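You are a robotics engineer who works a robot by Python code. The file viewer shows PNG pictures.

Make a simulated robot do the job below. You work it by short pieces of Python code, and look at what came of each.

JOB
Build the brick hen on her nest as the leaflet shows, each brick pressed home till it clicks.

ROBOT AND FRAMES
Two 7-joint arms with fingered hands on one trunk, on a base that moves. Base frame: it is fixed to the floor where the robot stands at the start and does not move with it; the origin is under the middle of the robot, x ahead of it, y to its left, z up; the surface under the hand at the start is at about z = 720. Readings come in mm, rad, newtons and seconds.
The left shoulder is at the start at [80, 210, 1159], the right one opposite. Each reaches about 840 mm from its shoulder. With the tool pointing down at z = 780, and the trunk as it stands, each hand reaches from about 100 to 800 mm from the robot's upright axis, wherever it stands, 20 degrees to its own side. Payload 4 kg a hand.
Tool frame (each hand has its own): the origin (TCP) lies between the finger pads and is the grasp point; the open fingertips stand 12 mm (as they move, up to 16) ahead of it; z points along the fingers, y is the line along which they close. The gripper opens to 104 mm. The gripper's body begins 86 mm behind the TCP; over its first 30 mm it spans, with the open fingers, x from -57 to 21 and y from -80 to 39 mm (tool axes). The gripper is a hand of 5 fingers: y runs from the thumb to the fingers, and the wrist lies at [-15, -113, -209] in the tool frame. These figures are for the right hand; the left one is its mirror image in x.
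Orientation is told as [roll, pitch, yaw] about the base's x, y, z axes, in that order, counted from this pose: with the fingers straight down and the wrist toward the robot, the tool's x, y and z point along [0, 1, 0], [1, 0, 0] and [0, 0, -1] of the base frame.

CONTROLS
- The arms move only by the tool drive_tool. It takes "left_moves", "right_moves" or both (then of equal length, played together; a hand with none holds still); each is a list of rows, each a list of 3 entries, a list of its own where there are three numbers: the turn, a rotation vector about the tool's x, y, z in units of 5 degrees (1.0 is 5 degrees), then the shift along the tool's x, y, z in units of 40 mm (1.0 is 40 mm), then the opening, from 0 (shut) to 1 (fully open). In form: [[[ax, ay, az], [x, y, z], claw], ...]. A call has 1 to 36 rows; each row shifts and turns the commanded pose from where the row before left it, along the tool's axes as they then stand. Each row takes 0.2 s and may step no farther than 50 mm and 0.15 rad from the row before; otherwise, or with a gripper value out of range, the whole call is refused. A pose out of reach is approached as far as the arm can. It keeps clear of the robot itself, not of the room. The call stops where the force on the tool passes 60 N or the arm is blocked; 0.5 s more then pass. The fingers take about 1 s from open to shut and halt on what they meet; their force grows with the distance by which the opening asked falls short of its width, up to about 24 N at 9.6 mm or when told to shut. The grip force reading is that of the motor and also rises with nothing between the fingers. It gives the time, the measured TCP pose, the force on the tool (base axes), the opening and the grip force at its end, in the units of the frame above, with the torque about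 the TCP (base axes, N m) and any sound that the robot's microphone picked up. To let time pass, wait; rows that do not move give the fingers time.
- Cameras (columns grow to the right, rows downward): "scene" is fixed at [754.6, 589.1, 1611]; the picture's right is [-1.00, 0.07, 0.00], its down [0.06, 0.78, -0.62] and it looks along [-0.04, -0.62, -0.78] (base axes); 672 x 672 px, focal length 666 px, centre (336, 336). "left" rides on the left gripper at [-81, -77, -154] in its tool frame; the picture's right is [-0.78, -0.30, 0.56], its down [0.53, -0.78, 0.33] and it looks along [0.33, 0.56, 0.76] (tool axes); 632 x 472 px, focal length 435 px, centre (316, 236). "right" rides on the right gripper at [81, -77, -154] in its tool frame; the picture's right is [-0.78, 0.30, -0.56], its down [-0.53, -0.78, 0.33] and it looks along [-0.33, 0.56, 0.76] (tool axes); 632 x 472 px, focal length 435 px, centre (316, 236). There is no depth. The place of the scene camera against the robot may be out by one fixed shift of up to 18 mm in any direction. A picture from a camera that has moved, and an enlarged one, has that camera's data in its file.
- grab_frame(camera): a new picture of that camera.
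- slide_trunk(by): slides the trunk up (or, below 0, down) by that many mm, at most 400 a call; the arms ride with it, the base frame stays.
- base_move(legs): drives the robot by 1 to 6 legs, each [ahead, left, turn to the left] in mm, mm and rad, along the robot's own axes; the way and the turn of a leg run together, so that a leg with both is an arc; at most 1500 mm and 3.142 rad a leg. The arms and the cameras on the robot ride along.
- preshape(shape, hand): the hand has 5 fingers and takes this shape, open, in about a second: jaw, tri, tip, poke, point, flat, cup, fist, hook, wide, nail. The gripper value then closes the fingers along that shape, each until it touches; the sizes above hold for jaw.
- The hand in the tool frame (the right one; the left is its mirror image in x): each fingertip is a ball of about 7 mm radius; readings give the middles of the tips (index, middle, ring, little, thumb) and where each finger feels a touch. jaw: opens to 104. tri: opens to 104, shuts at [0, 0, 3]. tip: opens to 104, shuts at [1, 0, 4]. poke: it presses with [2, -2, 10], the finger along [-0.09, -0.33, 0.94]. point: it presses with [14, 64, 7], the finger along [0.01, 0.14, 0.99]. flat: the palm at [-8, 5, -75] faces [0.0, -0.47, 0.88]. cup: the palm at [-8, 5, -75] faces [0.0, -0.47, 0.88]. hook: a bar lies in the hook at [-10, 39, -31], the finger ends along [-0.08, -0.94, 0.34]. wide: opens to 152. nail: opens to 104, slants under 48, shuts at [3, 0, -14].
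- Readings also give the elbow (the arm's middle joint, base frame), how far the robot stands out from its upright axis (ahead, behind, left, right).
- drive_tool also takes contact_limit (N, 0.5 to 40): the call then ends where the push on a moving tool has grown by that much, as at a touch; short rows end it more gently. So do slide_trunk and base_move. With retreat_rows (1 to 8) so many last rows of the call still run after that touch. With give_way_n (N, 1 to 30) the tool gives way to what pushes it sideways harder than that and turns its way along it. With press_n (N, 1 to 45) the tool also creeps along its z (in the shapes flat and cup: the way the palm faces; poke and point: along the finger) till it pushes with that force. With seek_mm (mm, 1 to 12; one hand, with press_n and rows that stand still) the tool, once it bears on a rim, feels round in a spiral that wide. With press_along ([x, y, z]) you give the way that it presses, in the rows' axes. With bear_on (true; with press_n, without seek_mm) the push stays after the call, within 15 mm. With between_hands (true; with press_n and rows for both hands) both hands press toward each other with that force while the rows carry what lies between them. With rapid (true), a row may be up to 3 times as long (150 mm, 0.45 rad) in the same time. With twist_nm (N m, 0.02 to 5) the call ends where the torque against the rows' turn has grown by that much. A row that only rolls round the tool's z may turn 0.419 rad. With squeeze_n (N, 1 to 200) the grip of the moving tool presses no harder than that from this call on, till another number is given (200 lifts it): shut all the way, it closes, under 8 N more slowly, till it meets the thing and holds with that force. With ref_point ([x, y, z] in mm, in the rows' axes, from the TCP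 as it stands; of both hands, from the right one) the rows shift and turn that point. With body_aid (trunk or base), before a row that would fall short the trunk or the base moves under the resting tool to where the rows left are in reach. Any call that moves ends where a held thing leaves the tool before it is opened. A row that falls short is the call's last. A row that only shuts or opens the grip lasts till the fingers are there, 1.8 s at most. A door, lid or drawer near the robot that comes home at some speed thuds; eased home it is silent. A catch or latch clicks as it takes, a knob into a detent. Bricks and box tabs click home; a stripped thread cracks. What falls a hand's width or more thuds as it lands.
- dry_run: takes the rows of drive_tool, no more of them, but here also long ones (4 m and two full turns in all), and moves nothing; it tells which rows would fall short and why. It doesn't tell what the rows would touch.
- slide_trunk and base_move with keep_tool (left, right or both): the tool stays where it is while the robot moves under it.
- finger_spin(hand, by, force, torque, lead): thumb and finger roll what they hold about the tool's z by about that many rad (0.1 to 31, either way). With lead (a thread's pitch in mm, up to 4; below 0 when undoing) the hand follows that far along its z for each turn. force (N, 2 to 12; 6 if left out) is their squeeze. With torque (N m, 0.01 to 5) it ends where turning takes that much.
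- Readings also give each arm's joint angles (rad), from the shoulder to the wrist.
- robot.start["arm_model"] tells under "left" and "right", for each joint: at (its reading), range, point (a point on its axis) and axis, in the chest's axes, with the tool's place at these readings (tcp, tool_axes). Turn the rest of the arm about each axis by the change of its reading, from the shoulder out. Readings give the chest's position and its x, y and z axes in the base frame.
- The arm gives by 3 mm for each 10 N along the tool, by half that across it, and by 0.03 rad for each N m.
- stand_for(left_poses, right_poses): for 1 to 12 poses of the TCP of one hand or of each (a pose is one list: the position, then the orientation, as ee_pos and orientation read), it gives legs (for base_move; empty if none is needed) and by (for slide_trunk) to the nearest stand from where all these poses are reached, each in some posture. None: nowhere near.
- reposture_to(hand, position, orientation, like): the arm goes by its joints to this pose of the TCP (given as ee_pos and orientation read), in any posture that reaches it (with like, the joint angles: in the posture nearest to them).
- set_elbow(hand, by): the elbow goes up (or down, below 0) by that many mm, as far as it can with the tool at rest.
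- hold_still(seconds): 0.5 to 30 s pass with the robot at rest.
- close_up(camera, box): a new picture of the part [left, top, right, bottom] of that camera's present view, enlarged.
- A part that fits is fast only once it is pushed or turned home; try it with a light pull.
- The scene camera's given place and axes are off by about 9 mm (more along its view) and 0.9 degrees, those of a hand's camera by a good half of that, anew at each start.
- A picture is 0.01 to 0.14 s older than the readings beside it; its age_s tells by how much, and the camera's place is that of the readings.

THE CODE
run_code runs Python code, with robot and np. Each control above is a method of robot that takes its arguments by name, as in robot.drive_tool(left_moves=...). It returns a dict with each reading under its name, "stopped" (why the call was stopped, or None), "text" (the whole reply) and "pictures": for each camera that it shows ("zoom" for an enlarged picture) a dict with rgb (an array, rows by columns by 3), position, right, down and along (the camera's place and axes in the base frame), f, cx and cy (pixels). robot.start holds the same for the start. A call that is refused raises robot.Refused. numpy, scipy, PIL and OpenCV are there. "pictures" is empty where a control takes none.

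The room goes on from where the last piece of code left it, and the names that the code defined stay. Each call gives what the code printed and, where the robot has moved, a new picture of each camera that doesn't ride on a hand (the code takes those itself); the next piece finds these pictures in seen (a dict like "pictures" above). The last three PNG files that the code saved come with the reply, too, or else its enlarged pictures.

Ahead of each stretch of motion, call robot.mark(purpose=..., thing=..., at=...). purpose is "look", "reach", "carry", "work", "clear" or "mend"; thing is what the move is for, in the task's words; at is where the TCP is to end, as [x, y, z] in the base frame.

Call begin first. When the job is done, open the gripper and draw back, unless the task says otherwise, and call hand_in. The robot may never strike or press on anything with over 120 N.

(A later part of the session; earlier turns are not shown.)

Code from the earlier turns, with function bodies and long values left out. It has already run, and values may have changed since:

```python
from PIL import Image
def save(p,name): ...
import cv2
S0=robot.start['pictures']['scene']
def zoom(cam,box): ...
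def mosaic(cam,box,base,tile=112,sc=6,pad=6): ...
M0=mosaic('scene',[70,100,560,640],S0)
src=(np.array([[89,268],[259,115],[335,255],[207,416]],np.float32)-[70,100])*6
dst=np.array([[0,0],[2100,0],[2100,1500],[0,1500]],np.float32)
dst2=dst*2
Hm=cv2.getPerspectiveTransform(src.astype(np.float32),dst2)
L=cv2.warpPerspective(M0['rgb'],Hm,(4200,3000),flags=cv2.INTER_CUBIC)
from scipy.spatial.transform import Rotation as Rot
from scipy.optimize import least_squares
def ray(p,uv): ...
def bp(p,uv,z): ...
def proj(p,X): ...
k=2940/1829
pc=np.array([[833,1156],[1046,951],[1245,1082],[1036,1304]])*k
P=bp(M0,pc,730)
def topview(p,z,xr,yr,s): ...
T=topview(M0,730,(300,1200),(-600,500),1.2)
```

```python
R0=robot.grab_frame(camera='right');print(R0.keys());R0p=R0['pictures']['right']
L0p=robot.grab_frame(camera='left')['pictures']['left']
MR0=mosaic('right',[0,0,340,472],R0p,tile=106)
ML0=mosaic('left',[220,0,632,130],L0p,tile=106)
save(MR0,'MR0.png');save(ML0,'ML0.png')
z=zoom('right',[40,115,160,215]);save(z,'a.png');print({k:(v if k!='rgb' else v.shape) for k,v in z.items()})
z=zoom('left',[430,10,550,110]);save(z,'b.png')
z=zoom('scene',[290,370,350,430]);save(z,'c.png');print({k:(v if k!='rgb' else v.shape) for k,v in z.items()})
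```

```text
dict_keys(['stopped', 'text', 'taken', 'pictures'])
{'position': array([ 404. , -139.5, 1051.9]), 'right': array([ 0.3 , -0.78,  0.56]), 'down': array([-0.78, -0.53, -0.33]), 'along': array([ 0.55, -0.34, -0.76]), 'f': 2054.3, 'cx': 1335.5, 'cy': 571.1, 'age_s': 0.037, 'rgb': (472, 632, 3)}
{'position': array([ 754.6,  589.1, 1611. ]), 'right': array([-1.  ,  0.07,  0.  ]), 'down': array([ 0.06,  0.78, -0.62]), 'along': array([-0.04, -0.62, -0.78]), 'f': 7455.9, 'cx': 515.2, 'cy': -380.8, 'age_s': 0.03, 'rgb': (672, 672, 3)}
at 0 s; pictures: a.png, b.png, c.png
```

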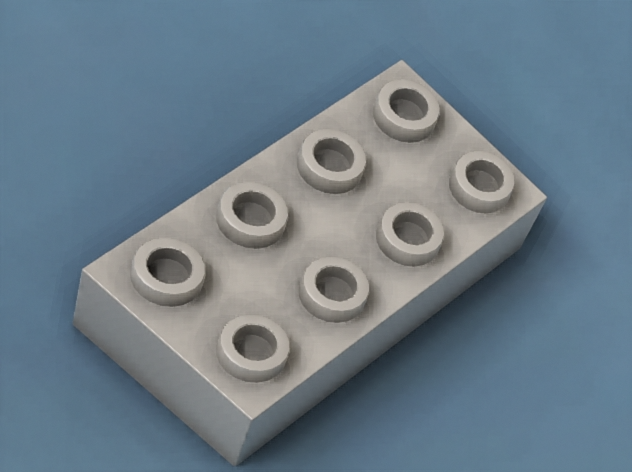

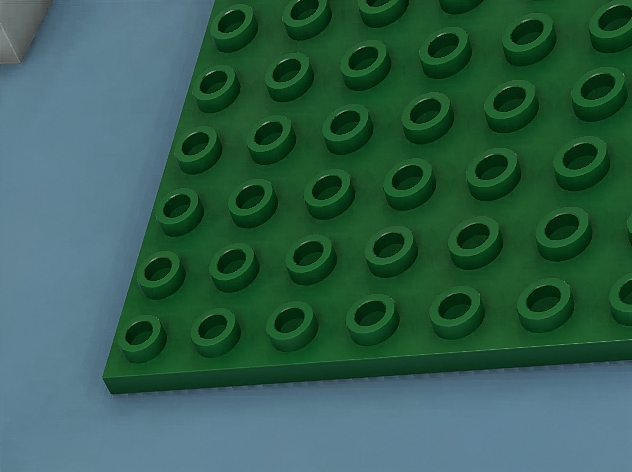

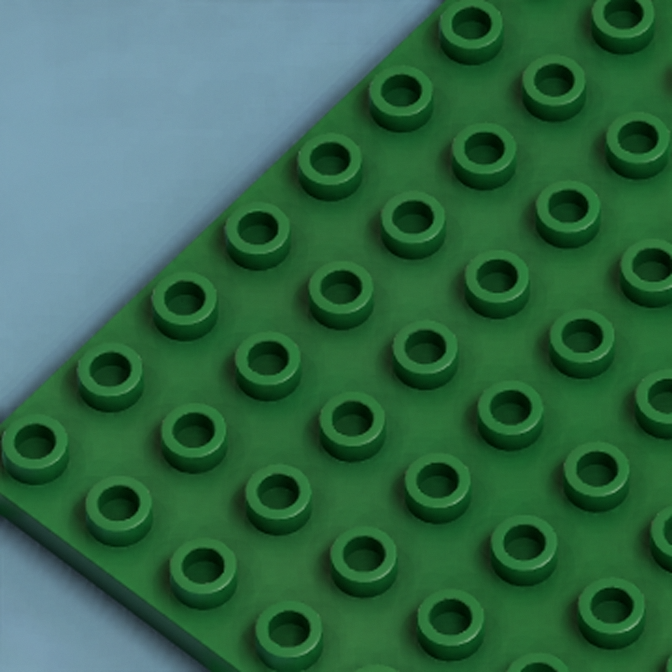

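```python
from scipy import ndimage as ndi
G=dict(p=16.0,h=19.2,hp=6.4,ro=4.8,ri=3.0,hs=3.4,gap=0.1,hl=3.6,hb=6.4,re=7.8,fl=16.0)
KINDS={'b26':(6,2,'h'),'b24':(4,2,'h'),'b23':(3,2,'h'),'b22':(2,2,'h'),'p22':(2,2,'hp'),'p23':(3,2,'hp'),'slope':(2,2,'h'),'egg':(1,1,'h'),'base':(10,8,'hb')}
def studs(kind,g=None):
    g=g or G; nx,ny,hk=KINDS[kind]
    return np.array([[(i-(nx-1)/2)*g['p'],(j-(ny-1)/2)*g['p'],g[hk]] for i in range(nx if kind!='slope' else 1) for j in range(ny)])
def planes(kind,g=None):
    g=g or G; nx,ny,hk=KINDS[kind];a=nx*g['p']/2-g['gap'];b=ny*g['p']/2-g['gap'];h=g[hk]
    if kind=='egg':
        t=np.arange(24)*np.pi/12
        return np.array([[np.cos(x),np.sin(x),0,g['re']] for x in t]+[[0,0,1,h],[0,0,-1,0]])
    P=[[1,0,0,a],[-1,0,0,a],[0,1,0,b],[0,-1,0,b],[0,0,1,h],[0,0,-1,0]]
    if kind=='slope':
        x0=g['fl']-g['p'];n=np.array([h-g['hl'],0,a-x0]);n/=np.linalg.norm(n);P.append([*n,n@[x0,0,h]])
    return np.array(P,float)
def samples(kind,g=None,nc=20):
    g=g or G; nx,ny,hk=KINDS[kind];a=nx*g['p']/2-g['gap'];b=ny*g['p']/2-g['gap'];h=g[hk]
    X=[];T=[];K=[]
    def line(A,B,n,k):
        A=np.array(A,float);B=np.array(B,float)
        for t in (np.arange(n)+1)/(n+1): X.append(A+(B-A)*t);T.append((B-A)/np.linalg.norm(B-A));K.append(k)
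    def circ(c,r,n,k):
        for t in np.arange(n)*2*np.pi/n: X.append(np.array(c)+[r*np.cos(t),r*np.sin(t),0]);T.append([-np.sin(t),np.cos(t),0]);K.append(k)
    nv=10 if hk=='h' else 3
    if kind=='egg':
        circ([0,0,h],g['re'],40,0);circ([0,0,0],g['re'],40,1)
    else:
        for s in (1,-1):
            line([-a,s*b,0],[a,s*b,0],nx*8,1);line([s*a,-b,0],[s*a,b,0],ny*8,1)
            if kind!='slope':
                line([-a,s*b,h],[a,s*b,h],nx*8,0);line([s*a,-b,h],[s*a,b,h],ny*8,0)
                for q in (1,-1): line([s*a,q*b,0],[s*a,q*b,h],nv,2)
            else:
                x0=g['fl']-g['p']
                line([-a,s*b,h],[x0,s*b,h],8,0);line([x0,s*b,h],[a,s*b,g['hl']],12,0);line([-a,s*b,0],[-a,s*b,h],nv,2);line([a,s*b,0],[a,s*b,g['hl']],2,2)
        if kind=='slope':
            line([-a,-b,h],[-a,b,h],16,0);line([x0,-b,h],[x0,b,h],16,0);line([a,-b,g['hl']],[a,b,g['hl']],16,0)
    for s in studs(kind,g):
        circ(s+[0,0,g['hs']],g['ro'],nc,3);circ(s+[0,0,g['hs']],g['ri'],nc,4)
    return np.array(X),np.array(T,float),np.array(K)
def Rz(a): return Rot.from_euler('z',a).as_matrix()
def mk(kind,x,y,z,yaw): return dict(kind=kind,R=Rz(np.radians(yaw)),t=np.array([x,y,z],float))
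def yawof(o): return np.degrees(np.arctan2(o['R'][1,0],o['R'][0,0]))
def tiltof(o): return np.degrees(o['R'][:2,2])
def occluded(Xw,C,objs):
    D=C-Xw;D/=np.linalg.norm(D,axis=1)[:,None];occ=np.zeros(len(Xw),bool)
    for o in objs:
        if 'cap' in o:
            A,B,r=o['cap']
            for s in np.linspace(0,1,max(2,int(np.linalg.norm(B-A)/3))):
                c=A+(B-A)*s-Xw;t=(c*D).sum(1);occ|=(t>-r)&((c**2).sum(1)-t**2<r*r)
            continue
        x=(Xw-o['t'])@o['R'];d=D@o['R']
        P=planes(o['kind']);num=P[:,3]-0.15-x@P[:,:3].T;den=d@P[:,:3].T
        den=np.where(abs(den)<1e-9,1e-9,den);t=num/den
        t0=np.maximum(np.where(den<0,t,-1e9).max(1),0);t1=np.where(den>0,t,1e9).min(1)
        occ|=t1>t0
        s=studs(o['kind']);dz=np.where(abs(d[:,2])<1e-6,1e-6,d[:,2])
        for zz in (0.3,G['hs']/2,G['hs']-0.3):
            t=(s[0,2]+zz-x[:,2])/dz;q=x[:,:2]+d[:,:2]*t[:,None]
            dd=((q[:,None]-s[None,:,:2])**2).sum(2).min(1)
            occ|=(t>0)&(dd<(G['ro']+0.4)**2)
    return occ
def prep(p):
    if 'im' not in p: p['im']=cv2.GaussianBlur(np.sqrt(np.asarray(p['rgb']).astype(np.float32)+4),(0,0),0.8)
    return p['im']
def measure(p,o,rng,others=(),thr=0.04,kinds=None):
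    X,T,K=samples(o['kind']);Xw=X@o['R'].T+o['t'];Tw=T@o['R'].T
    uv=proj(p,Xw);H,W=p['rgb'].shape[:2]
    sc=p['f']/np.median((Xw-p['position'])@p['along']);rp=max(2.0,rng*sc)
    ok=(uv[:,0]>rp+2)&(uv[:,0]<W-rp-2)&(uv[:,1]>rp+2)&(uv[:,1]<H-rp-2)
    if kinds is not None: ok&=np.isin(K,kinds)
    idx=np.where(ok)[0]
    if len(idx): idx=idx[~occluded(Xw[idx],p['position'],[o]+[q for q in others if q is not o])]
    if 'mask' in p and len(idx): idx=idx[~p['mask'][uv[idx,1].astype(int),uv[idx,0].astype(int)]]
    if len(idx)==0: return dict(idx=idx,n=np.zeros((0,2)),m=np.zeros((0,2)),w=np.zeros(0),sc=sc,nvis=0)
    uv=uv[idx];t2=proj(p,Xw[idx]+0.05*Tw[idx])-uv;t2/=np.linalg.norm(t2,axis=1)[:,None];n=np.stack([-t2[:,1],t2[:,0]],1)
    s=np.arange(-np.ceil(rp)-1,np.ceil(rp)+1.01,0.5);im=prep(p);pr=0
    for q in (-0.25*sc,0,0.25*sc):
        pts=(uv[:,None]+s[None,:,None]*n[:,None]+q*t2[:,None]-0.5).astype(np.float32)
        pr=pr+cv2.remap(im,pts[...,0],pts[...,1],cv2.INTER_LINEAR,borderMode=cv2.BORDER_REPLICATE)/3
    gr=np.linalg.norm(pr[:,2:]-pr[:,:-2],axis=2);ss=s[1:-1]
    pk=np.zeros_like(gr);pk[:,1:-1]=gr[:,1:-1]*((gr[:,1:-1]>=gr[:,2:])&(gr[:,1:-1]>gr[:,:-2]))
    j=np.argmax(np.sqrt(pk)*np.exp(-0.5*(ss/rp)**2*1.5),1);j=np.clip(j,1,len(ss)-2);r=np.arange(len(j))
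    a,b,c=gr[r,j-1],gr[r,j],gr[r,j+1];d=ss[j]+0.5*np.clip(0.5*(a-c)/np.minimum(a-2*b+c,-1e-6),-1,1)
    good=pk[r,j]>thr
    return dict(idx=idx[good],n=n[good],m=(uv+d[:,None]*n)[good],w=np.clip(b[good]/0.3,0.2,1),sc=sc,nvis=len(idx))
def resid(p,o,m,X=None):
    if X is None: X=samples(o['kind'])[0]
    return ((proj(p,X[m['idx']]@o['R'].T+o['t'])-m['m'])*m['n']).sum(1)/m['sc']
def moved(o,v,dof):
    d=np.zeros(6);d[list(dof)]=v;q=dict(o);q['t']=o['t']+d[:3];q['R']=Rot.from_rotvec(d[3:]/50).as_matrix()@o['R'];return q
def fit(ps,o,dof=(0,1,5),rngs=(3,2,1.2,0.7,0.5,0.4),others=(),kinds=None,prior=None):
    if isinstance(ps,dict): ps=[ps]
    X=samples(o['kind'])[0];oth=[q for q in others if q is not o];o0=o
    for rng in rngs:
        ms=[measure(p,o,rng,oth,kinds=kinds) for p in ps]
        def f(v):
            q=moved(o,v,dof);r=[resid(p,q,m,X)*m['w'] for p,m in zip(ps,ms) if len(m['idx'])]
            return np.concatenate(r+[np.asarray(v)*0.02])
        s=least_squares(f,np.zeros(len(dof)),loss='cauchy',f_scale=max(0.06,rng/5));o=moved(o,s.x,dof)
    rr=[resid(p,o,m,X) for p,m in zip(ps,ms)]
    o['q']=[(int((abs(r)<0.15).sum()),m['nvis'],round(float(np.median(abs(r))),3) if len(r) else None) for r,m in zip(rr,ms)];o['ms']=ms
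    return o
def overlay(p,objs,name=None,others=(),col=(255,0,255),up=1):
    im=np.asarray(p['rgb']).astype(np.uint8).copy()
    if up!=1: im=cv2.resize(im,None,fx=up,fy=up,interpolation=cv2.INTER_CUBIC)
    for o in objs:
        X=samples(o['kind'])[0]@o['R'].T+o['t'];X=X[~occluded(X,p['position'],list(objs)+list(others))]
        for u in proj(p,X)*up:
            if abs(u).max()<1e4: cv2.circle(im,(int((u[0]-0.5)*16),int((u[1]-0.5)*16)),18,col,-1,cv2.LINE_AA,4)
    if name: Image.fromarray(im).save(name)
    return im
def pnp(p,kind,Xl,uv,o):
    def f(v):
        q=moved(o,v,range(6));return (proj(p,np.array(Xl)@q['R'].T+q['t'])-uv).ravel()
    s=least_squares(f,np.zeros(6));return moved(o,s.x,range(6)),s.fun
za=zoom('right',[40,115,160,215])
uv=np.array([[83,270],[402,60],[546,197],[251,419],[237,467],[73,323]],float)
print(bp(za,uv[:4],739))
o=mk('b24',570,-60,720,-8)
Xl=[[-31.9,15.9,19.2],[31.9,15.9,19.2],[31.9,-15.9,19.2],[-31.9,-15.9,19.2],[-31.9,-15.9,0],[-31.9,15.9,0]]
o,e=pnp(za,'b24',Xl,uv,o);print(o['t'],yawof(o),tiltof(o),e)
o=fit(za,o,range(6),rngs=(1,0.7,0.5));print(o['t'],yawof(o),tiltof(o),o['q'])
def fitG(items,keys):
    def f(v):
        g=dict(G);g.update({k:G[k]+x for k,x in zip(keys,v)});r=[]
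        for i,(p,o) in enumerate(items):
            q=moved(o,v[len(keys)+6*i:len(keys)+6*i+6],range(6));m=o['ms'][0];r.append(resid(p,q,m,samples(o['kind'],g)[0])*m['w'])
        return np.concatenate(r)
    s=least_squares(f,np.zeros(len(keys)+6*len(items)),loss='cauchy',f_scale=0.08)
    return {k:round(G[k]+x,3) for k,x in zip(keys,s.x)},np.median(abs(s.fun))
print(fitG([(za,o)],['h','ro','ri','hs','gap']))
overlay(za,[o],'a.png',up=2)
```

```text
[[ 549.02  -75.7   739.  ]
 [ 609.83  -89.54  739.  ]
 [ 603.01 -119.36  739.  ]
 [ 542.28 -105.35  739.  ]]
[581.66 -96.44 709.88] -13.137615080384828 [-0.7   1.02] [-0.6  -0.62 -0.65 -0.12  0.64  0.24  0.72  0.6  -1.15 -0.84  1.04  0.75]
[580.08 -96.7  712.89] -13.01011661326963 [-0.02  0.68] [(281, 494, 0.118)]
({'h': np.float64(18.93), 'ro': np.float64(4.6), 'ri': np.float64(2.935), 'hs': np.float64(4.066), 'gap': np.float64(0.263)}, np.float64(0.019706397125220175))
at 0 s; pictures: a.png
```

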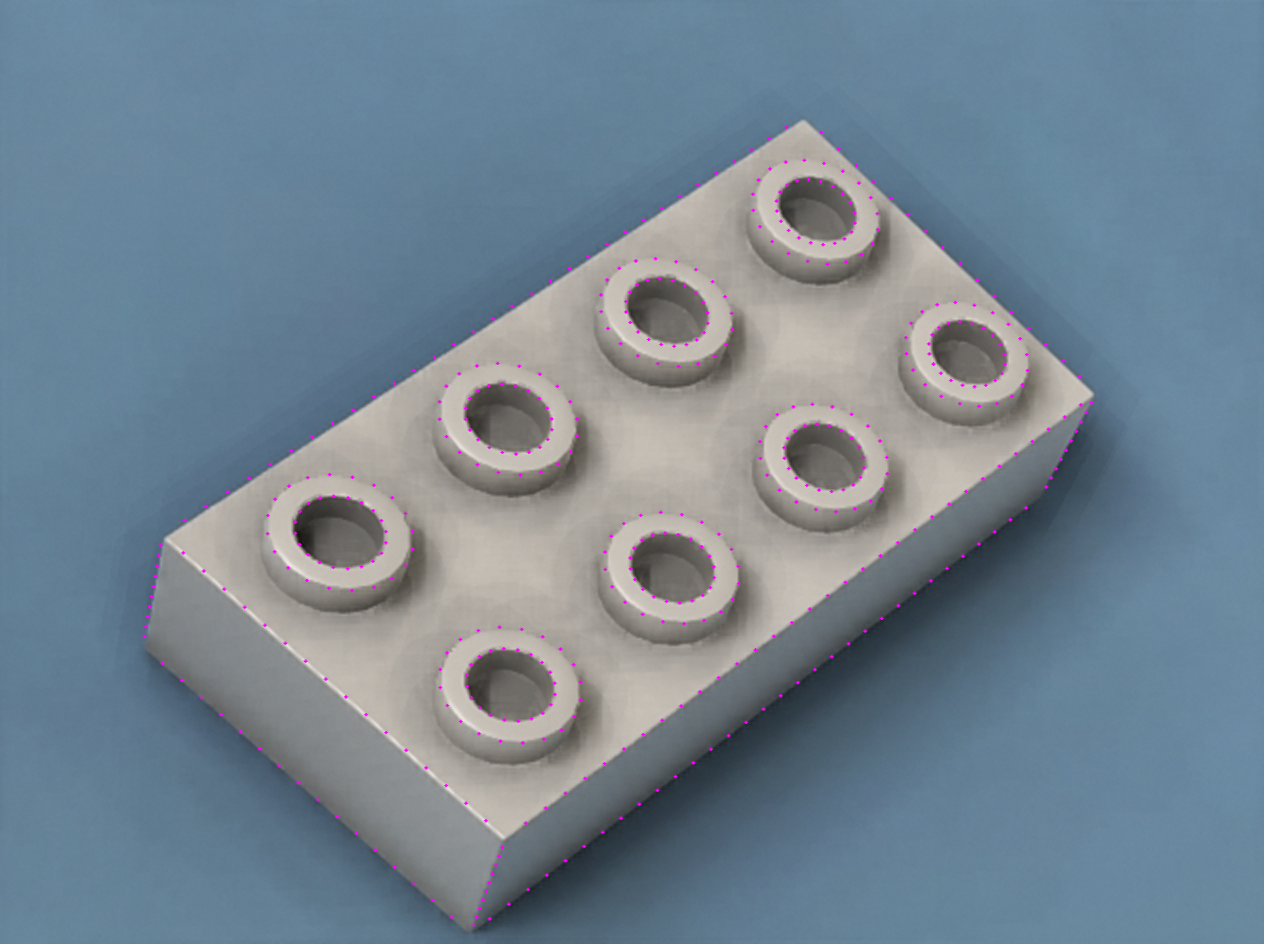

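```python
G.update(h=19.2,ro=4.6,ri=2.95,hs=4.1,gap=0.25)
o=fit(za,o,range(6),rngs=(1,0.7,0.5));print(o['t'],yawof(o),tiltof(o),o['q'])
print(fitG([(za,o)],['h','ro','ri','hs','gap']))
# plate in scene mosaic
st=studs('base')+[0,0,G['hs']]
b=mk('base',694,19,720,-134.3)   # local x = columns, local y = away from table's front
Xl=[[-72,56,10.5],[72,56,10.5],[72,-56,10.5],[-72,-56,10.5]]
b,e=pnp(M0,'base',Xl,pc,b);print(b['t'],yawof(b),tiltof(b),e)
b=fit(M0,b,range(6),rngs=(1.2,0.8,0.6,0.5),kinds=[3,4]);print(b['t'],yawof(b),tiltof(b),b['q'])
b=fit(M0,b,range(6),rngs=(1.5,1.0));print(fitG([(M0,b)],['hb','ro','ri','hs','gap']))
im=overlay(M0,[b]);Image.fromarray(im[1480:2180,1270:2070]).resize((1600,1400)).save('a.png')
```

```text
[579.63 -96.84 713.51] -13.082272497650026 [-0.46  0.61] [(487, 494, 0.019)]
({'h': np.float64(18.925), 'ro': np.float64(4.603), 'ri': np.float64(2.938), 'hs': np.float64(4.071), 'gap': np.float64(0.263)}, np.float64(0.01693480961001801))
[692.33   4.44 697.13] -133.9853309176466 [-0.15 -0.85] [-0.01 -0.47  0.1   0.45 -0.14 -0.48  0.06  0.49]
[692.33   4.69 697.83] -134.13093769744452 [-0.14 -0.6 ] [(3098, 3200, 0.033)]
({'hb': np.float64(5.94), 'ro': np.float64(4.614), 'ri': np.float64(2.946), 'hs': np.float64(4.193), 'gap': np.float64(0.277)}, np.float64(0.03189546336474074))
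at 0 s; pictures: a.png
```

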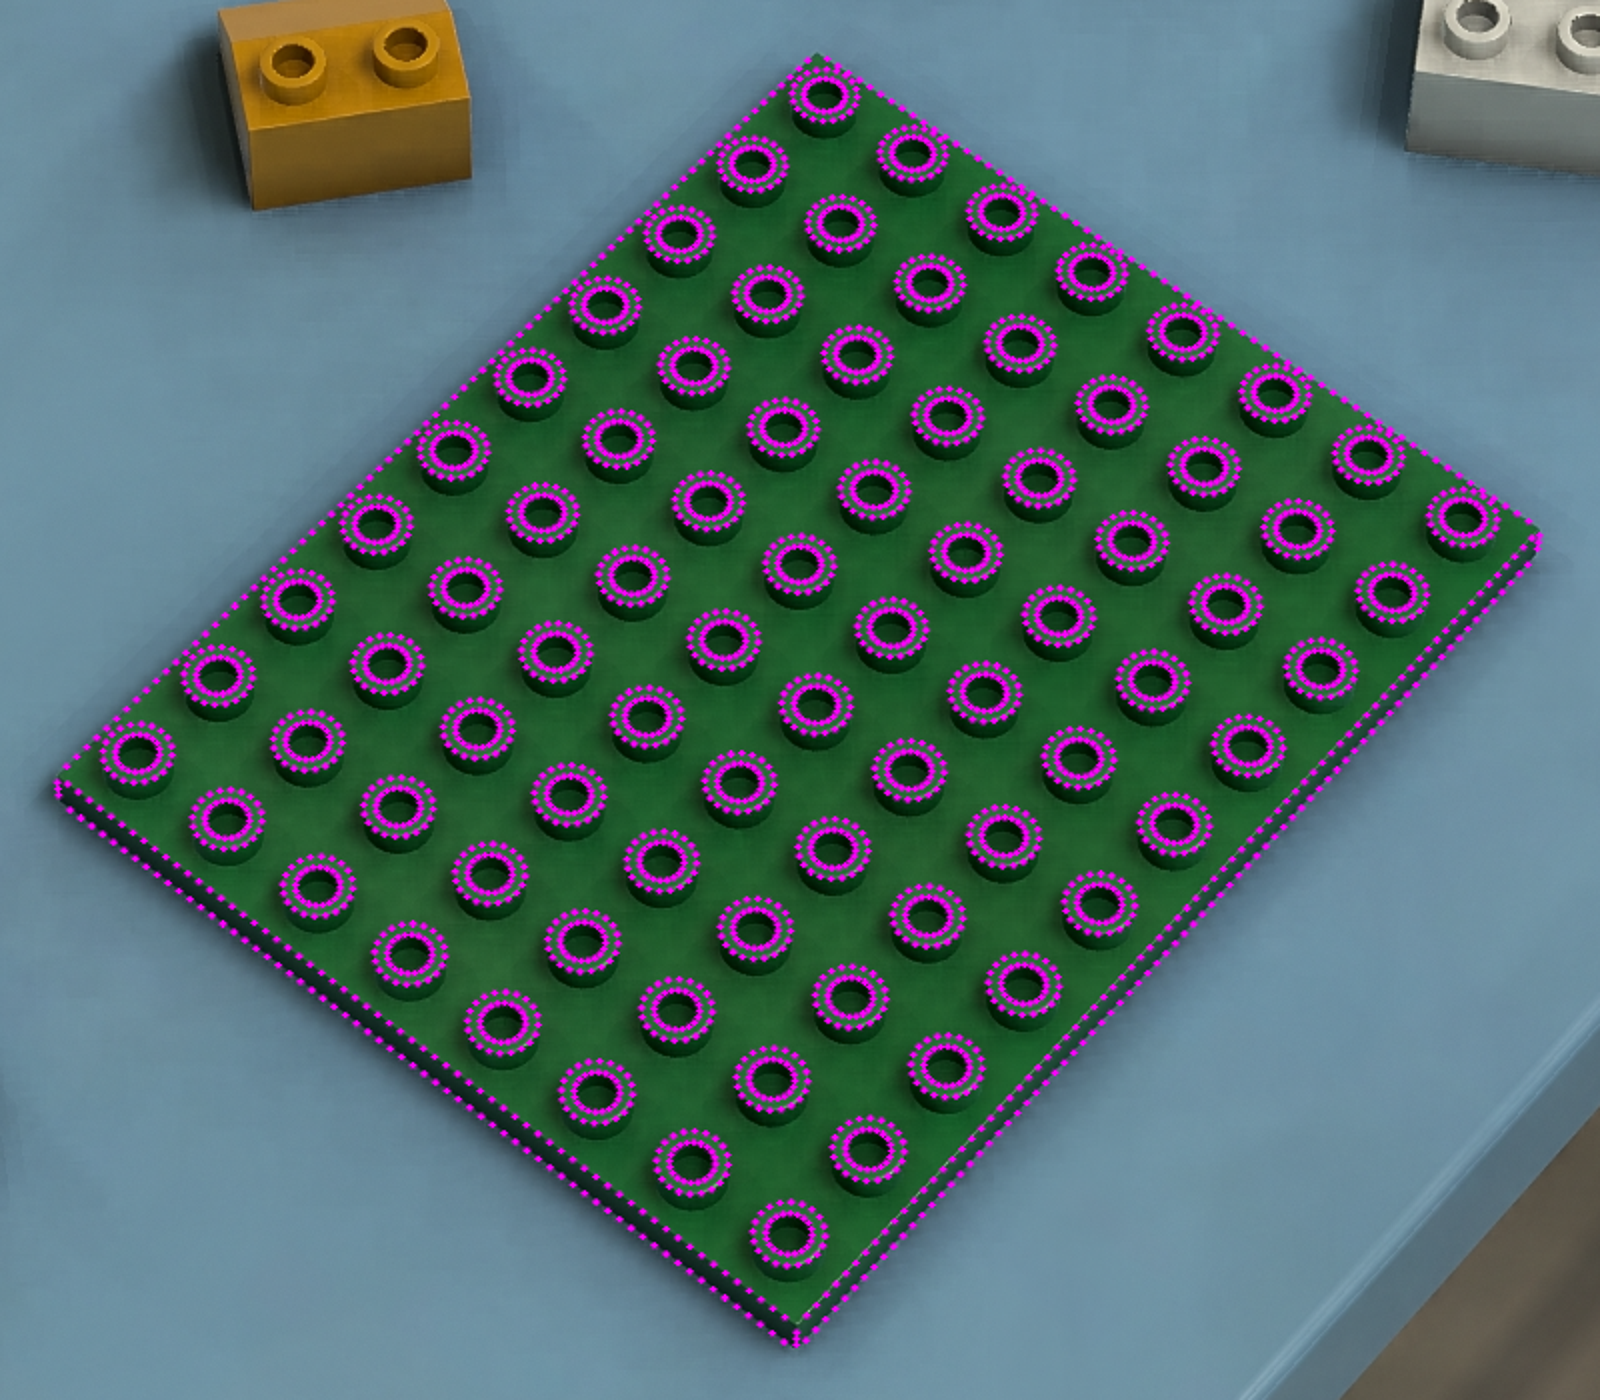

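```python
def camfrom(p,o_in_p,o_true):
    # camera p re-placed so that the object seen at o_in_p lies at o_true
    Rr=o_true['R']@o_in_p['R'].T;q=dict(p)
    q['position']=Rr@(p['position']-o_in_p['t'])+o_true['t']
    for k_ in ('right','down','along'): q[k_]=Rr@p[k_]
    return q
G.update(h=19.1,hb=6.2,hs=4.15)
zb=zoom('left',[430,10,550,110])
Xl=[[-72,-56,10.3],[-72,24,10.3],[8,-56,10.3],[8,24,10.3]]
uvb=np.array([[142,334],[234,20],[544,299],[613,17]],float)
bl,e=pnp(zb,'base',Xl,uvb,mk('base',694,19,715,-134));print(bl['t'],yawof(bl),tiltof(bl),e)
bl=fit(ML0,bl,range(6),rngs=(1.2,0.8,0.6,0.5));print('left',bl['t'],yawof(bl),tiltof(bl),bl['q'])
# initial guesses of loose bricks from the top view (stud tops clicked in the mosaic)
clicks={'brownA':('b26',[1208,664],[1364,705],[1215,642],[1374,681]),
'w24':('b24',[1249,926],[1356,939],[1252,899],[1358,912]),
'w23A':('b23',[1114,854],[1098,803],[1148,848],[1131,797]),
'w23B':('b23',[721,1279],[676,1225],[753,1257],[708,1204]),
'orange':('p23',[1494,847],[1500,796],[1529,851],[1534,801]),
'redpl':('p22',[197,1246],[238,1238],[196,1214],[236,1207]),
'w22A':('b22',[764,1612],[800,1589],[741,1579],[777,1555]),
'w22B':('b22',[399,1450],[431,1422],[373,1424],[406,1397]),
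'w22C':('b22',[167,1486],[202,1460],[145,1460],[181,1433]),
'w22D':('b22',[200,1672],[242,1678],[216,1630],[257,1636]),
'black':('b22',[540,1703],[584,1714],[555,1661],[598,1672]),
'blue':('b22',[624,1504],[665,1510],[633,1466],[674,1471]),
'brownB':('b26',[909,364],[994,360],[905,351],[992,345])}
b0=mk('base',*b['t'],yawof(b));SC=camfrom(M0,b,b0);ZT=b0['t'][2]
B={}
for n,(kind,*c) in clicks.items():
    h=G[KINDS[kind][2]]+G['hs'];P=bp(SC,np.array(c)*k,ZT+h);d=P[1]-P[0]+P[3]-P[2];c0=P.mean(0)
    if n=='brownB': c0=c0-d/np.linalg.norm(d)*16
    B[n]=mk(kind,c0[0],c0[1],ZT,np.degrees(np.arctan2(d[1],d[0])))
sl={'yelA':([881,940],[916,934],[897,920]),'yelB':([1437,607],[1461,624],[1475,615]),'yelC':([1633,695],[1623,717],[1590,710]),'yelD':([263,1338],[299,1318],[310,1375]),
'redsl':([514,1331],[553,1335],[550,1308]),'whsl':([1114,430],[1113,449],[1085,455]),'blsl':([1213,492],[1233,506],[1195,525])}
for n,c in sl.items():
    P=bp(SC,np.array(c)*k,ZT+23.3);d=P[1]-P[0];nn=np.array([-d[1],d[0],0]);nn/=np.linalg.norm(nn)
    P2=bp(SC,np.array(c[2])*k,ZT+12)[0]
    if nn@(P2-P[:2].mean(0))<0: nn=-nn
    c0=P[:2].mean(0)+8*nn;B[n]=mk('slope',c0[0],c0[1],ZT,np.degrees(np.arctan2(nn[1],nn[0])))
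for n,c in {'eggA':[1012,1403],'eggB':[540,1889]}.items():
    P=bp(SC,np.array(c)*k,ZT+23.3)[0];B[n]=mk('egg',P[0],P[1],ZT,0)
for n in B:
    B[n]=fit(SC,B[n],(0,1,5) if B[n]['kind']!='egg' else (0,1),rngs=(2,1.2,0.8,0.6,0.5));print(n,B[n]['t'],round(yawof(B[n]),1),B[n]['q'])
im=overlay(SC,list(B.values()))
Image.fromarray(im[500:1650,1330:2750]).save('a.png');Image.fromarray(im[1850:3150,150:1750]).save('b.png')
```

```text
[706.49   0.06 698.95] -131.56247137973722 [-3.27 -9.22] [  4.17 -16.31  -4.88  14.41  -1.46  14.03   2.01 -12.31]
left [707.11  -0.5  697.87] -131.64214285057867 [-3.44 -8.71] [(1048, 2775, 0.184)]
brownA [ 549.73 -239.4   697.57] 156.0 [(554, 683, 0.063)]
w24 [565.52 -86.25 697.57] 166.6 [(443, 488, 0.049)]
w23A [ 642.01 -147.29  697.57] -81.2 [(338, 386, 0.047)]
w23B [831.84  63.87 697.57] -55.1 [(359, 390, 0.04)]
orange [ 454.55 -146.64  697.57] -106.9 [(293, 364, 0.062)]
redpl [1040.26   34.64  697.57] -171.1 [(229, 265, 0.05)]
w22A [810.73 212.84 697.57] -148.7 [(267, 286, 0.028)]
w22B [952.85 137.25 697.57] -137.4 [(267, 286, 0.041)]
w22C [1039.54  146.65  697.57] -140.0 [(257, 286, 0.042)]
w22D [1009.02  226.1   697.57] 167.1 [(268, 286, 0.039)]
black [884.25 247.2  697.57] 162.4 [(251, 286, 0.068)]
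blue [857.01 171.22 697.57] 168.5 [(263, 286, 0.046)]
brownB [ 718.2  -492.27  697.57] -178.1 [(357, 676, 0.091)]
yelA [750.15 -96.43 697.57] -83.4 [(139, 222, 0.092)]
yelB [ 457.28 -278.36  697.57] -142.0 [(124, 218, 0.11)]
yelC [ 395.34 -210.31  697.57] -30.5 [(121, 219, 0.115)]
yelD [1000.28   98.74  697.57] 122.6 [(152, 215, 0.086)]
redsl [901.87  93.33 697.57] -101.8 [(169, 222, 0.075)]
whsl [ 625.79 -418.83  697.57] -10.1 [(125, 220, 0.127)]
blsl [ 572.44 -363.24  697.57] 34.7 [(102, 208, 0.146)]
eggA [715.39 145.58 697.57] 0.0 [(82, 102, 0.058)]
eggB [892.19 317.88 697.57] 0.0 [(90, 102, 0.047)]
at 0 s; pictures: a.png, b.png
```

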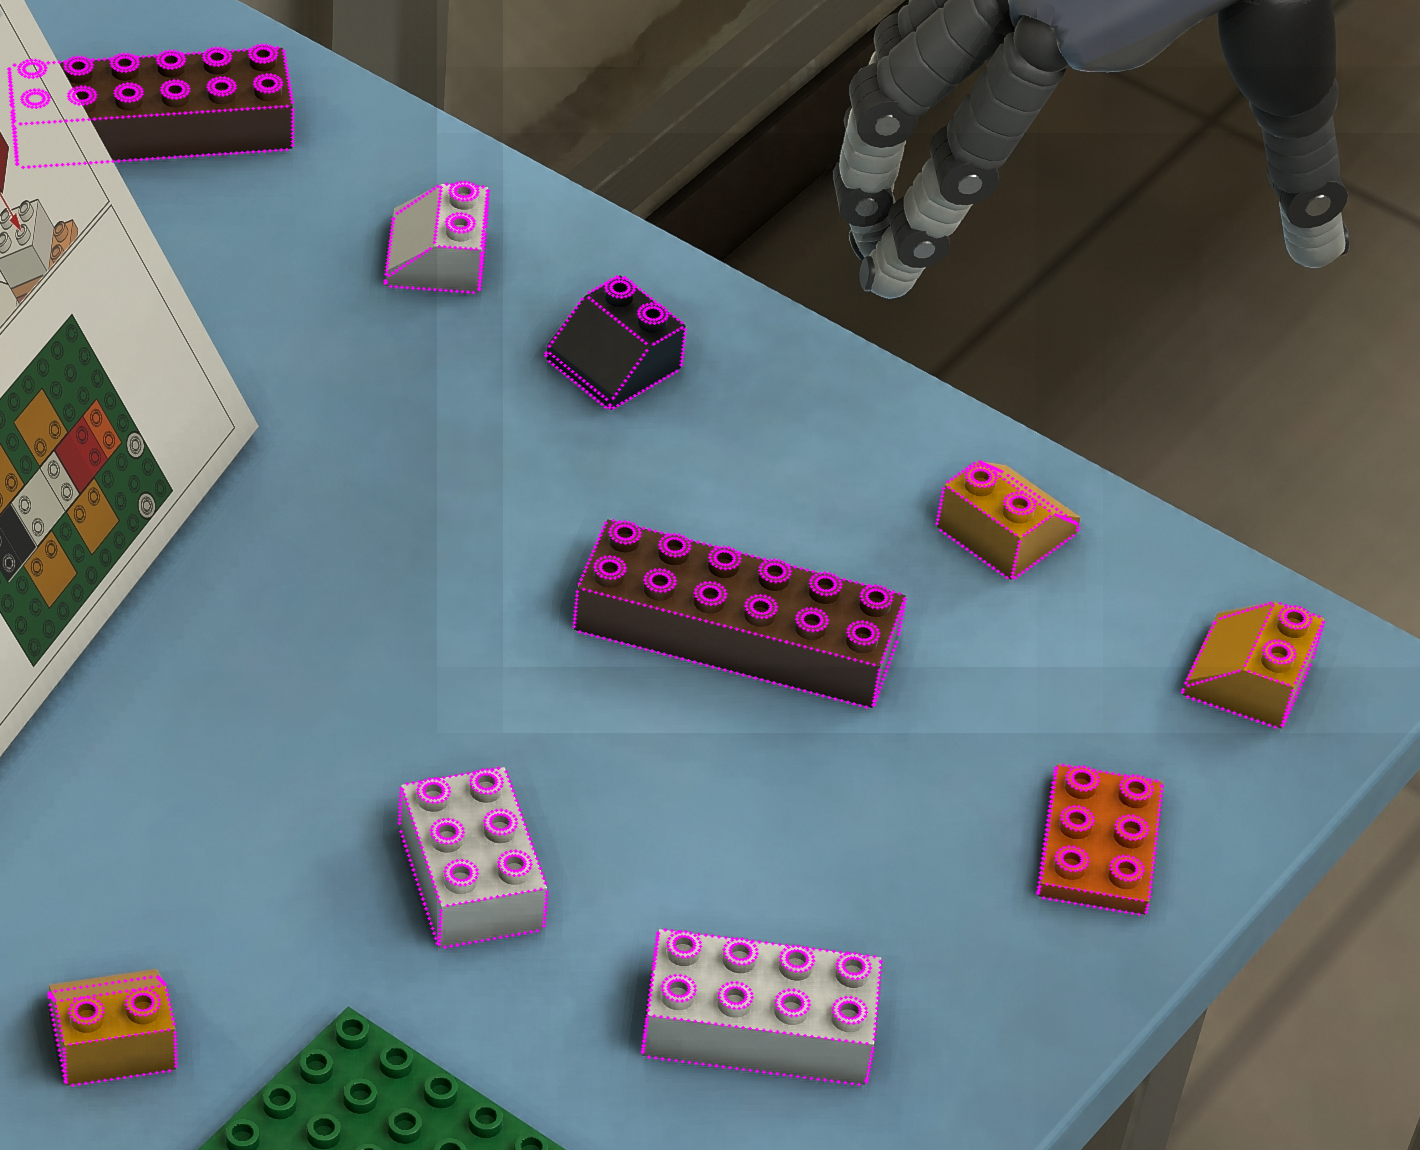

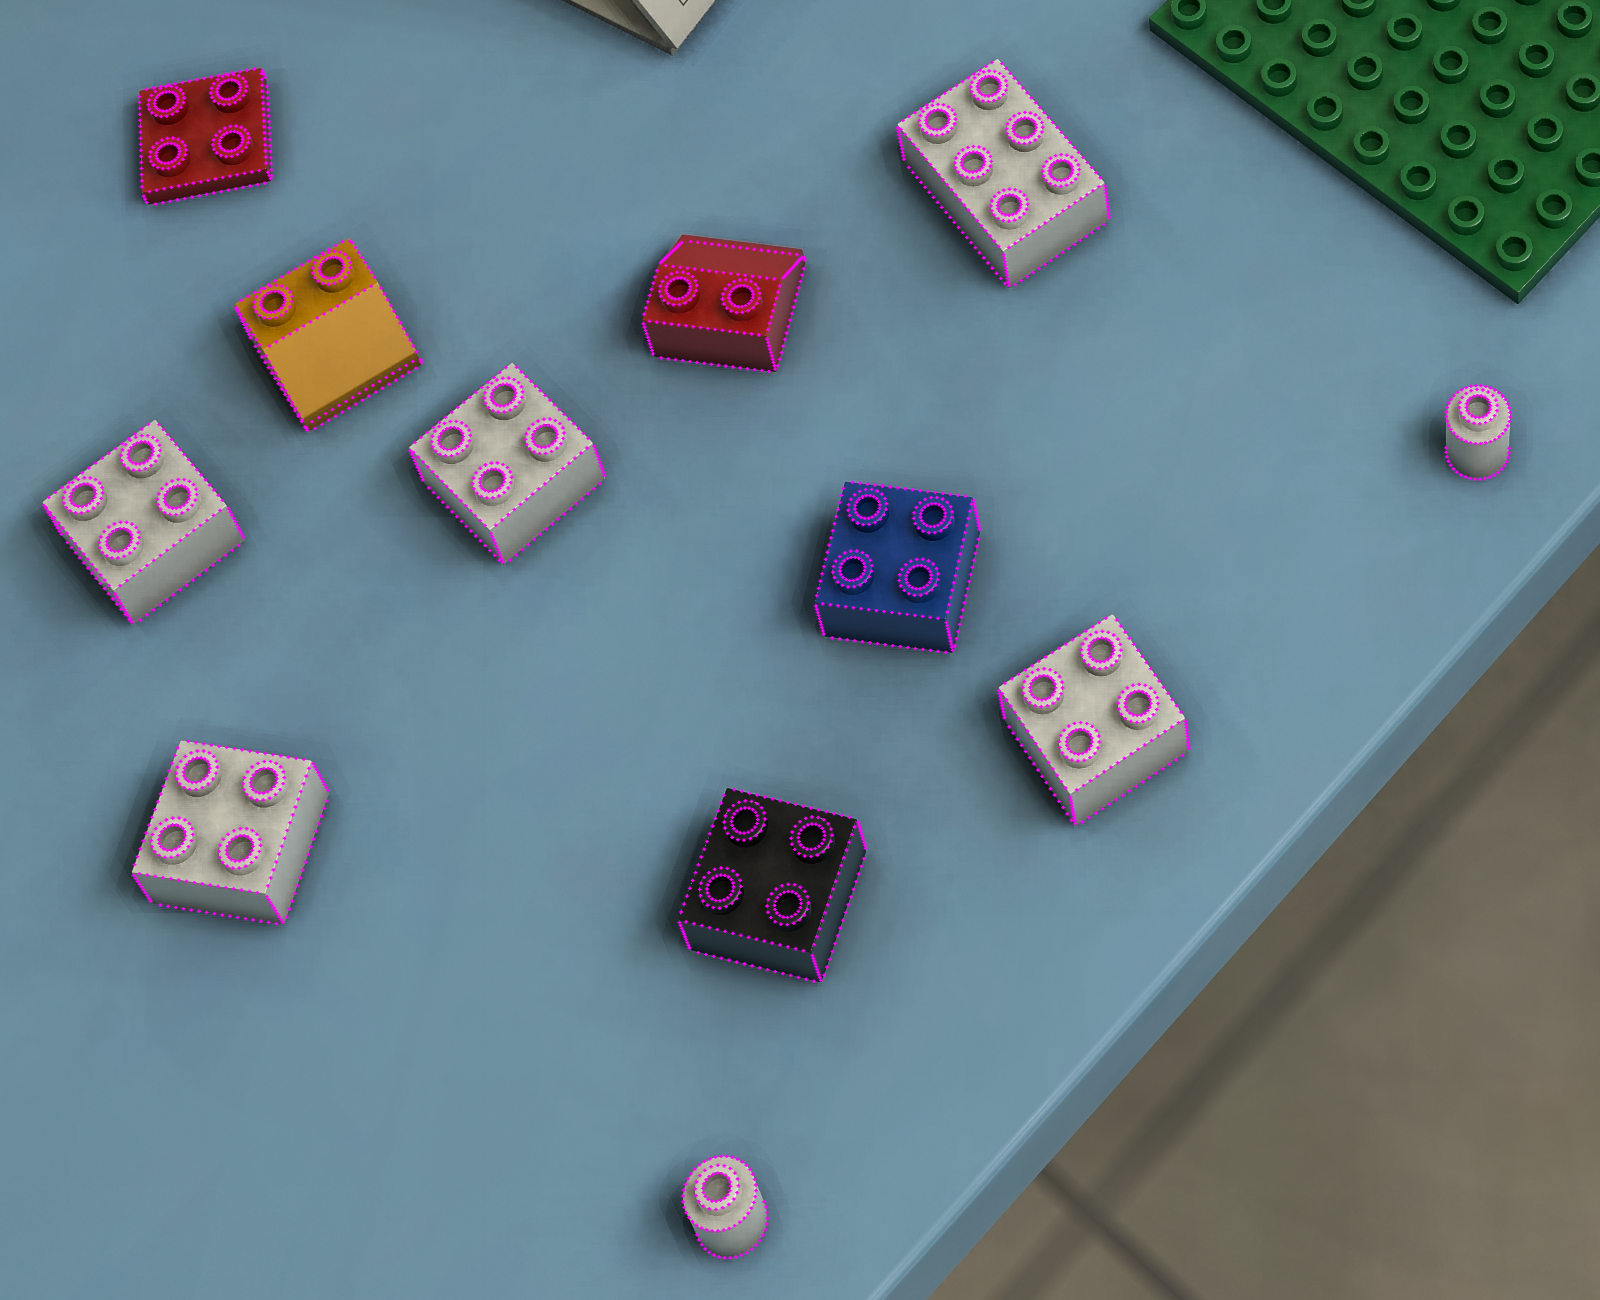

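```python
G.update(hl=6.3)
Xl=[[-72,-56,10.3],[-72,24,10.3],[8,-56,10.3],[8,8,10.3]]
bl,e=pnp(zb,'base',Xl,uvb,mk('base',694,19,715,-134));print(bl['t'],yawof(bl),tiltof(bl),e)
bl=fit(ML0,bl,range(6),rngs=(1.2,0.8,0.6,0.5));print('left',bl['t'],yawof(bl),tiltof(bl),bl['q'])
B['base']=b0
o24=dict(o); 
if np.cos(np.radians(yawof(o24)-yawof(B['w24'])))<0: o24['R']=o24['R']@Rz(np.pi)
views=[SC,camfrom(ML0,bl,b0),camfrom(MR0,o24,B['w24'])]
def cammove(p,v):
    q=dict(p);A=np.stack([p['right'],p['down'],p['along']],1);A2=A@Rot.from_rotvec(np.asarray(v[3:6])/300).as_matrix()
    q['position']=p['position']+A@v[:3];q['right'],q['down'],q['along']=A2.T;return q
def bundle(views,B,rngs,keys=(),fitf=False):
    names=[n for n in B if n!='base']
    for rng in rngs:
        obs=[(i,n,measure(p,B[n],rng,list(B.values()))) for i,p in enumerate(views) for n in B]
        obs=[x for x in obs if len(x[2]['idx'])>30]
        nv=len(views);cache={}
        def unpack(v):
            vs=[cammove(p,v[7*i:7*i+6]) for i,p in enumerate(views)]
            if fitf:
                for i,q in enumerate(vs): q['f']=q['f']*(1+v[7*i+6]/500)
            Bs={n:moved(B[n],v[7*nv+3*j:7*nv+3*j+3],(0,1,5)) for j,n in enumerate(names)};Bs['base']=B['base']
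            g=dict(G);g.update({k_:G[k_]+x for k_,x in zip(keys,v[7*nv+3*len(names):])});return vs,Bs,g
        def f(v):
            vs,Bs,g=unpack(v);key=tuple(g.values())
            if key not in cache: cache[key]={kd:samples(kd,g)[0] for kd in KINDS}
            return np.concatenate([resid(vs[i],Bs[n],m,cache[key][Bs[n]['kind']])*m['w'] for i,n,m in obs]+[v*0.01])
        s=least_squares(f,np.zeros(7*nv+3*len(names)+len(keys)),loss='cauchy',f_scale=max(0.06,rng/5),max_nfev=25)
        views,Bn,g=unpack(s.x);B.update(Bn);G.update(g);print(rng,np.median(abs(s.fun)),len(obs))
    return views,obs
views,obs=bundle(views,B,(2,1,0.6))
views,obs=bundle(views,B,(0.8,0.5),keys=('h','hp','ro','ri','hs','gap','hl','hb','re','fl'))
print({k_:round(v,2) for k_,v in G.items()})
for i,n,m in obs: print(i,n,len(m['idx']),round(np.median(abs(resid(views[i],B[n],m))),3),end='; ')
print()
for nm,p,q in zip('SLR',(M0,ML0,MR0),views):
    A=np.stack([p['right'],p['down'],p['along']],1);A2=np.stack([q['right'],q['down'],q['along']],1)
    print(nm,p['position'],q['position'],q['position']-p['position'],np.degrees(Rot.from_matrix(A2@A.T).as_rotvec()))
print(np.linalg.norm(ML0['position']-MR0['position'])/np.linalg.norm(views[1]['position']-views[2]['position']))
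```

```text
[691.43   1.01 723.51] -133.0038697311967 [-0.51  0.52] [ 0.79 -0.29 -0.99  0.28 -0.86  0.09  1.04 -0.08]
left [688.91   2.08 725.83] -132.9245721560665 [ 0.04 -0.34] [(2338, 2353, 0.017)]
2 0.05951777303118832 40
1 0.042190882050585764 40
0.6 0.040053373429888496 40
0.8 0.03251434948839372 40
0.5 0.031031717094408245 40
{'p': 16.0, 'h': np.float64(18.72), 'hp': np.float64(5.92), 'ro': np.float64(4.61), 'ri': np.float64(2.93), 'hs': np.float64(4.22), 'gap': np.float64(0.27), 'hl': np.float64(6.64), 'hb': np.float64(5.94), 're': np.float64(7.77), 'fl': np.float64(16.06)}
0 brownA 674 0.045; 0 w24 486 0.052; 0 w23A 385 0.056; 0 w23B 388 0.037; 0 orange 362 0.051; 0 redpl 263 0.038; 0 w22A 285 0.036; 0 w22B 286 0.041; 0 w22C 286 0.041; 0 w22D 286 0.039; 0 black 286 0.04; 0 blue 286 0.044; 0 brownB 519 0.07; 0 yelA 218 0.059; 0 yelB 218 0.055; 0 yelC 213 0.071; 0 yelD 215 0.061; 0 redsl 222 0.055; 0 whsl 220 0.072; 0 blsl 206 0.067; 0 eggA 102 0.037; 0 eggB 102 0.038; 0 base 3625 0.031; 1 w23B 151 0.024; 1 w22A 276 0.025; 1 w22B 64 0.039; 1 w22D 275 0.044; 1 black 273 0.054; 1 blue 276 0.043; 1 eggA 94 0.048; 1 eggB 93 0.056; 1 base 2354 0.016; 2 brownA 699 0.024; 2 w24 494 0.025; 2 w23A 383 0.021; 2 orange 352 0.032; 2 yelA 200 0.057; 2 yelB 206 0.032; 2 yelC 113 0.042; 2 base 1913 0.022; 
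S [ 754.6  589.1 1611. ] [ 757.03  598.39 1604.15] [ 2.43  9.29 -6.85] [-0.59  0.15 -0.  ]
L [ 369.6  137.2 1098.7] [ 375.73  148.59 1069.11] [  6.13  11.39 -29.59] [-0.35 -0.04 -1.21]
R [ 404.  -139.5 1051.9] [ 391.55 -131.62 1035.32] [-12.45   7.88 -16.58] [ 0.65  0.26 -0.3 ]
1.0001429390351655
at 0 s; pictures: none, as the robot has not moved
```

```python
dmap=np.array([2.0,-9.5,22.4])
for n in B: B[n]=dict(kind=B[n]['kind'],R=B[n]['R'],t=B[n]['t']+dmap)
for q in views: q['position']=q['position']+dmap
SC=views[0];ZT=B['base']['t'][2];print(ZT,B['base']['t'],yawof(B['base']))
def inplate(X): return (np.asarray(X)-B['base']['t'])@B['base']['R']
def wrap(a): return (a+180)%360-180
for n in B: print(n,B[n]['t'],inplate(B[n]['t'])[:2],round(wrap(yawof(B[n])-yawof(B['base'])),1))
lb=bp(SC,np.array([[514,1184],[988,577],[165,1011]])*k,ZT);print('leaf bottom',lb,inplate(lb))
# top corners: rectangle
e=lb[1]-lb[0];e/=np.linalg.norm(e)
for c,uv in zip(lb,np.array([[68,627],[700,54]])*k):
    d=ray(SC,uv)[0];t=((c-SC['position'])@e)/(d@e);X=SC['position']+t*d;print('top',X,inplate(X))
te=bp(SC,np.array([[1742,728],[585,2010],[795,212]])*k,ZT);print('table',te,inplate(te))
print(inplate([0,0,0]),inplate(SC['position']))
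print('legs',inplate(bp(SC,[[447,484],[525,407]],0)))
print(robot.start['text'])
```

```text
719.9738168488325 [694.31  -4.98 719.97] -134.12888598212774
brownA [ 551.76 -248.84  719.97] [274.29  67.48] -69.9
w24 [567.55 -95.67 719.97] [153.36 -27.84] -59.2
w23A [ 644.04 -156.73  719.97] [143.92  69.57] 52.9
w23B [833.82  54.37 719.97] [-139.74   58.81] 79.0
orange [ 456.59 -156.18  719.97] [274.04 -65.36] 27.2
redpl [1042.18   25.07  719.97] [-263.78  228.77] -36.9
w22A [812.72 203.32 719.97] [-231.96  -60.04] -14.5
w22B [954.78 127.73 719.97] [-276.62   94.55] -3.3
w22C [1041.44  137.13  719.97] [-343.7   150.21] -5.9
w22D [1010.92  216.56  719.97] [-379.47   73.  ] -58.8
black [886.19 237.66 719.97] [-307.76  -31.22] -63.5
blue [858.95 161.69 719.97] [-234.27    2.12] -57.4
brownB [ 720.18 -501.65  719.97] [338.48 364.38] -43.9
yelA [ 752.14 -105.87  719.97] [ 32.15 111.76] 50.8
yelB [ 459.28 -287.66  719.97] [366.55  28.13] -8.2
yelC [ 397.47 -219.55  719.97] [360.7  -63.67] 104.0
yelD [1002.23   89.26  719.97] [-282.03  155.4 ] -103.5
redsl [903.74  83.89 719.97] [-209.61   88.44] 32.2
whsl [ 627.77 -428.16  719.97] [350.08 246.88] 124.3
blsl [ 574.39 -372.44  719.97] [347.25 169.77] 169.7
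eggA [717.4  136.05 719.97] [-117.3   -81.63] 126.4
eggB [894.14 308.32 719.97] [-364.02  -74.71] 128.3
base [694.31  -4.98 719.97] [0. 0.] 0.0
leaf bottom [[ 921.34    6.41  719.97]
 [ 693.4  -350.18  719.97]
 [1082.79  -96.44  719.97]] [[-166.25  155.03    0.  ]
 [ 248.41  239.7     0.  ]
 [-204.84  342.52    0.  ]]
top [1047.89  -74.49  983.22] [-196.3   302.19  263.24]
top [ 820.3  -431.3   981.04] [218.28 387.26 261.07]
table [[ 328.24 -217.81  719.97]
 [ 880.21  342.47  719.97]
 [ 787.46 -671.67  719.97]] [[ 407.65 -114.57    0.  ]
 [-378.83 -108.49    0.  ]
 [ 413.67  531.06    0.  ]]
[ 479.86 -501.83 -719.97] [-471.33 -367.04  906.57]
legs [[ 657.31 1550.34 -719.97]
 [ 742.88 1574.29 -719.97]]
t: 0.0
left_ee_pos: [446.8, 219.5, 944.8]
left_orientation: [0.0, 0.002, 0.0]
left_ft_force: [0.0, 0.6, 0.2]
left_moment: [-0.01, 0.02, 0.0]
left_width: 103.5
left_gripper_force: 0.1
left_shape: jaw
left_fingertips: [[-6.1, 57.6, 3.6], [10.7, 59.0, 4.2], [27.9, 60.3, -0.7], [42.7, 57.0, -19.1], [-0.3, -59.6, 1.7]]
left_joint angles: [0.052, 0.483, 0.054, 2.143, 0.044, -1.983, -0.077]
left_elbow: [205.1, 211.1, 883.5]
right_ee_pos: [481.7, -220.7, 899.5]
right_orientation: [0.0, 0.001, 0.0]
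right_ft_force: [0.6, 0.6, 0.0]
right_moment: [-0.03, 0.02, 0.0]
right_width: 103.6
right_gripper_force: 0.2
right_shape: jaw
right_fingertips: [[5.7, 57.9, 3.5], [-11.5, 59.3, 3.8], [-27.8, 59.2, -0.4], [-43.0, 56.9, -19.1], [0.2, -59.1, 2.0]]
right_joint angles: [0.024, 0.401, 0.073, 1.998, 0.033, -1.754, -0.086]
right_elbow: [176.8, -210.9, 877.8]
trunk travel left (down, up): [-534.0, 306.0]
robot x, y, heading: [-1.3, 0.3, 0.001]
stands out: [557.0, 270.0, 283.0, 283.0]
chest position: [1.5, -0.8, 1158.6]
chest axes: [[1.0, 0.0, -0.0022], [0.0, 1.0, 0.0], [0.0022, 0.0, 1.0]]
at 0 s; pictures: none, as the robot has not moved
```

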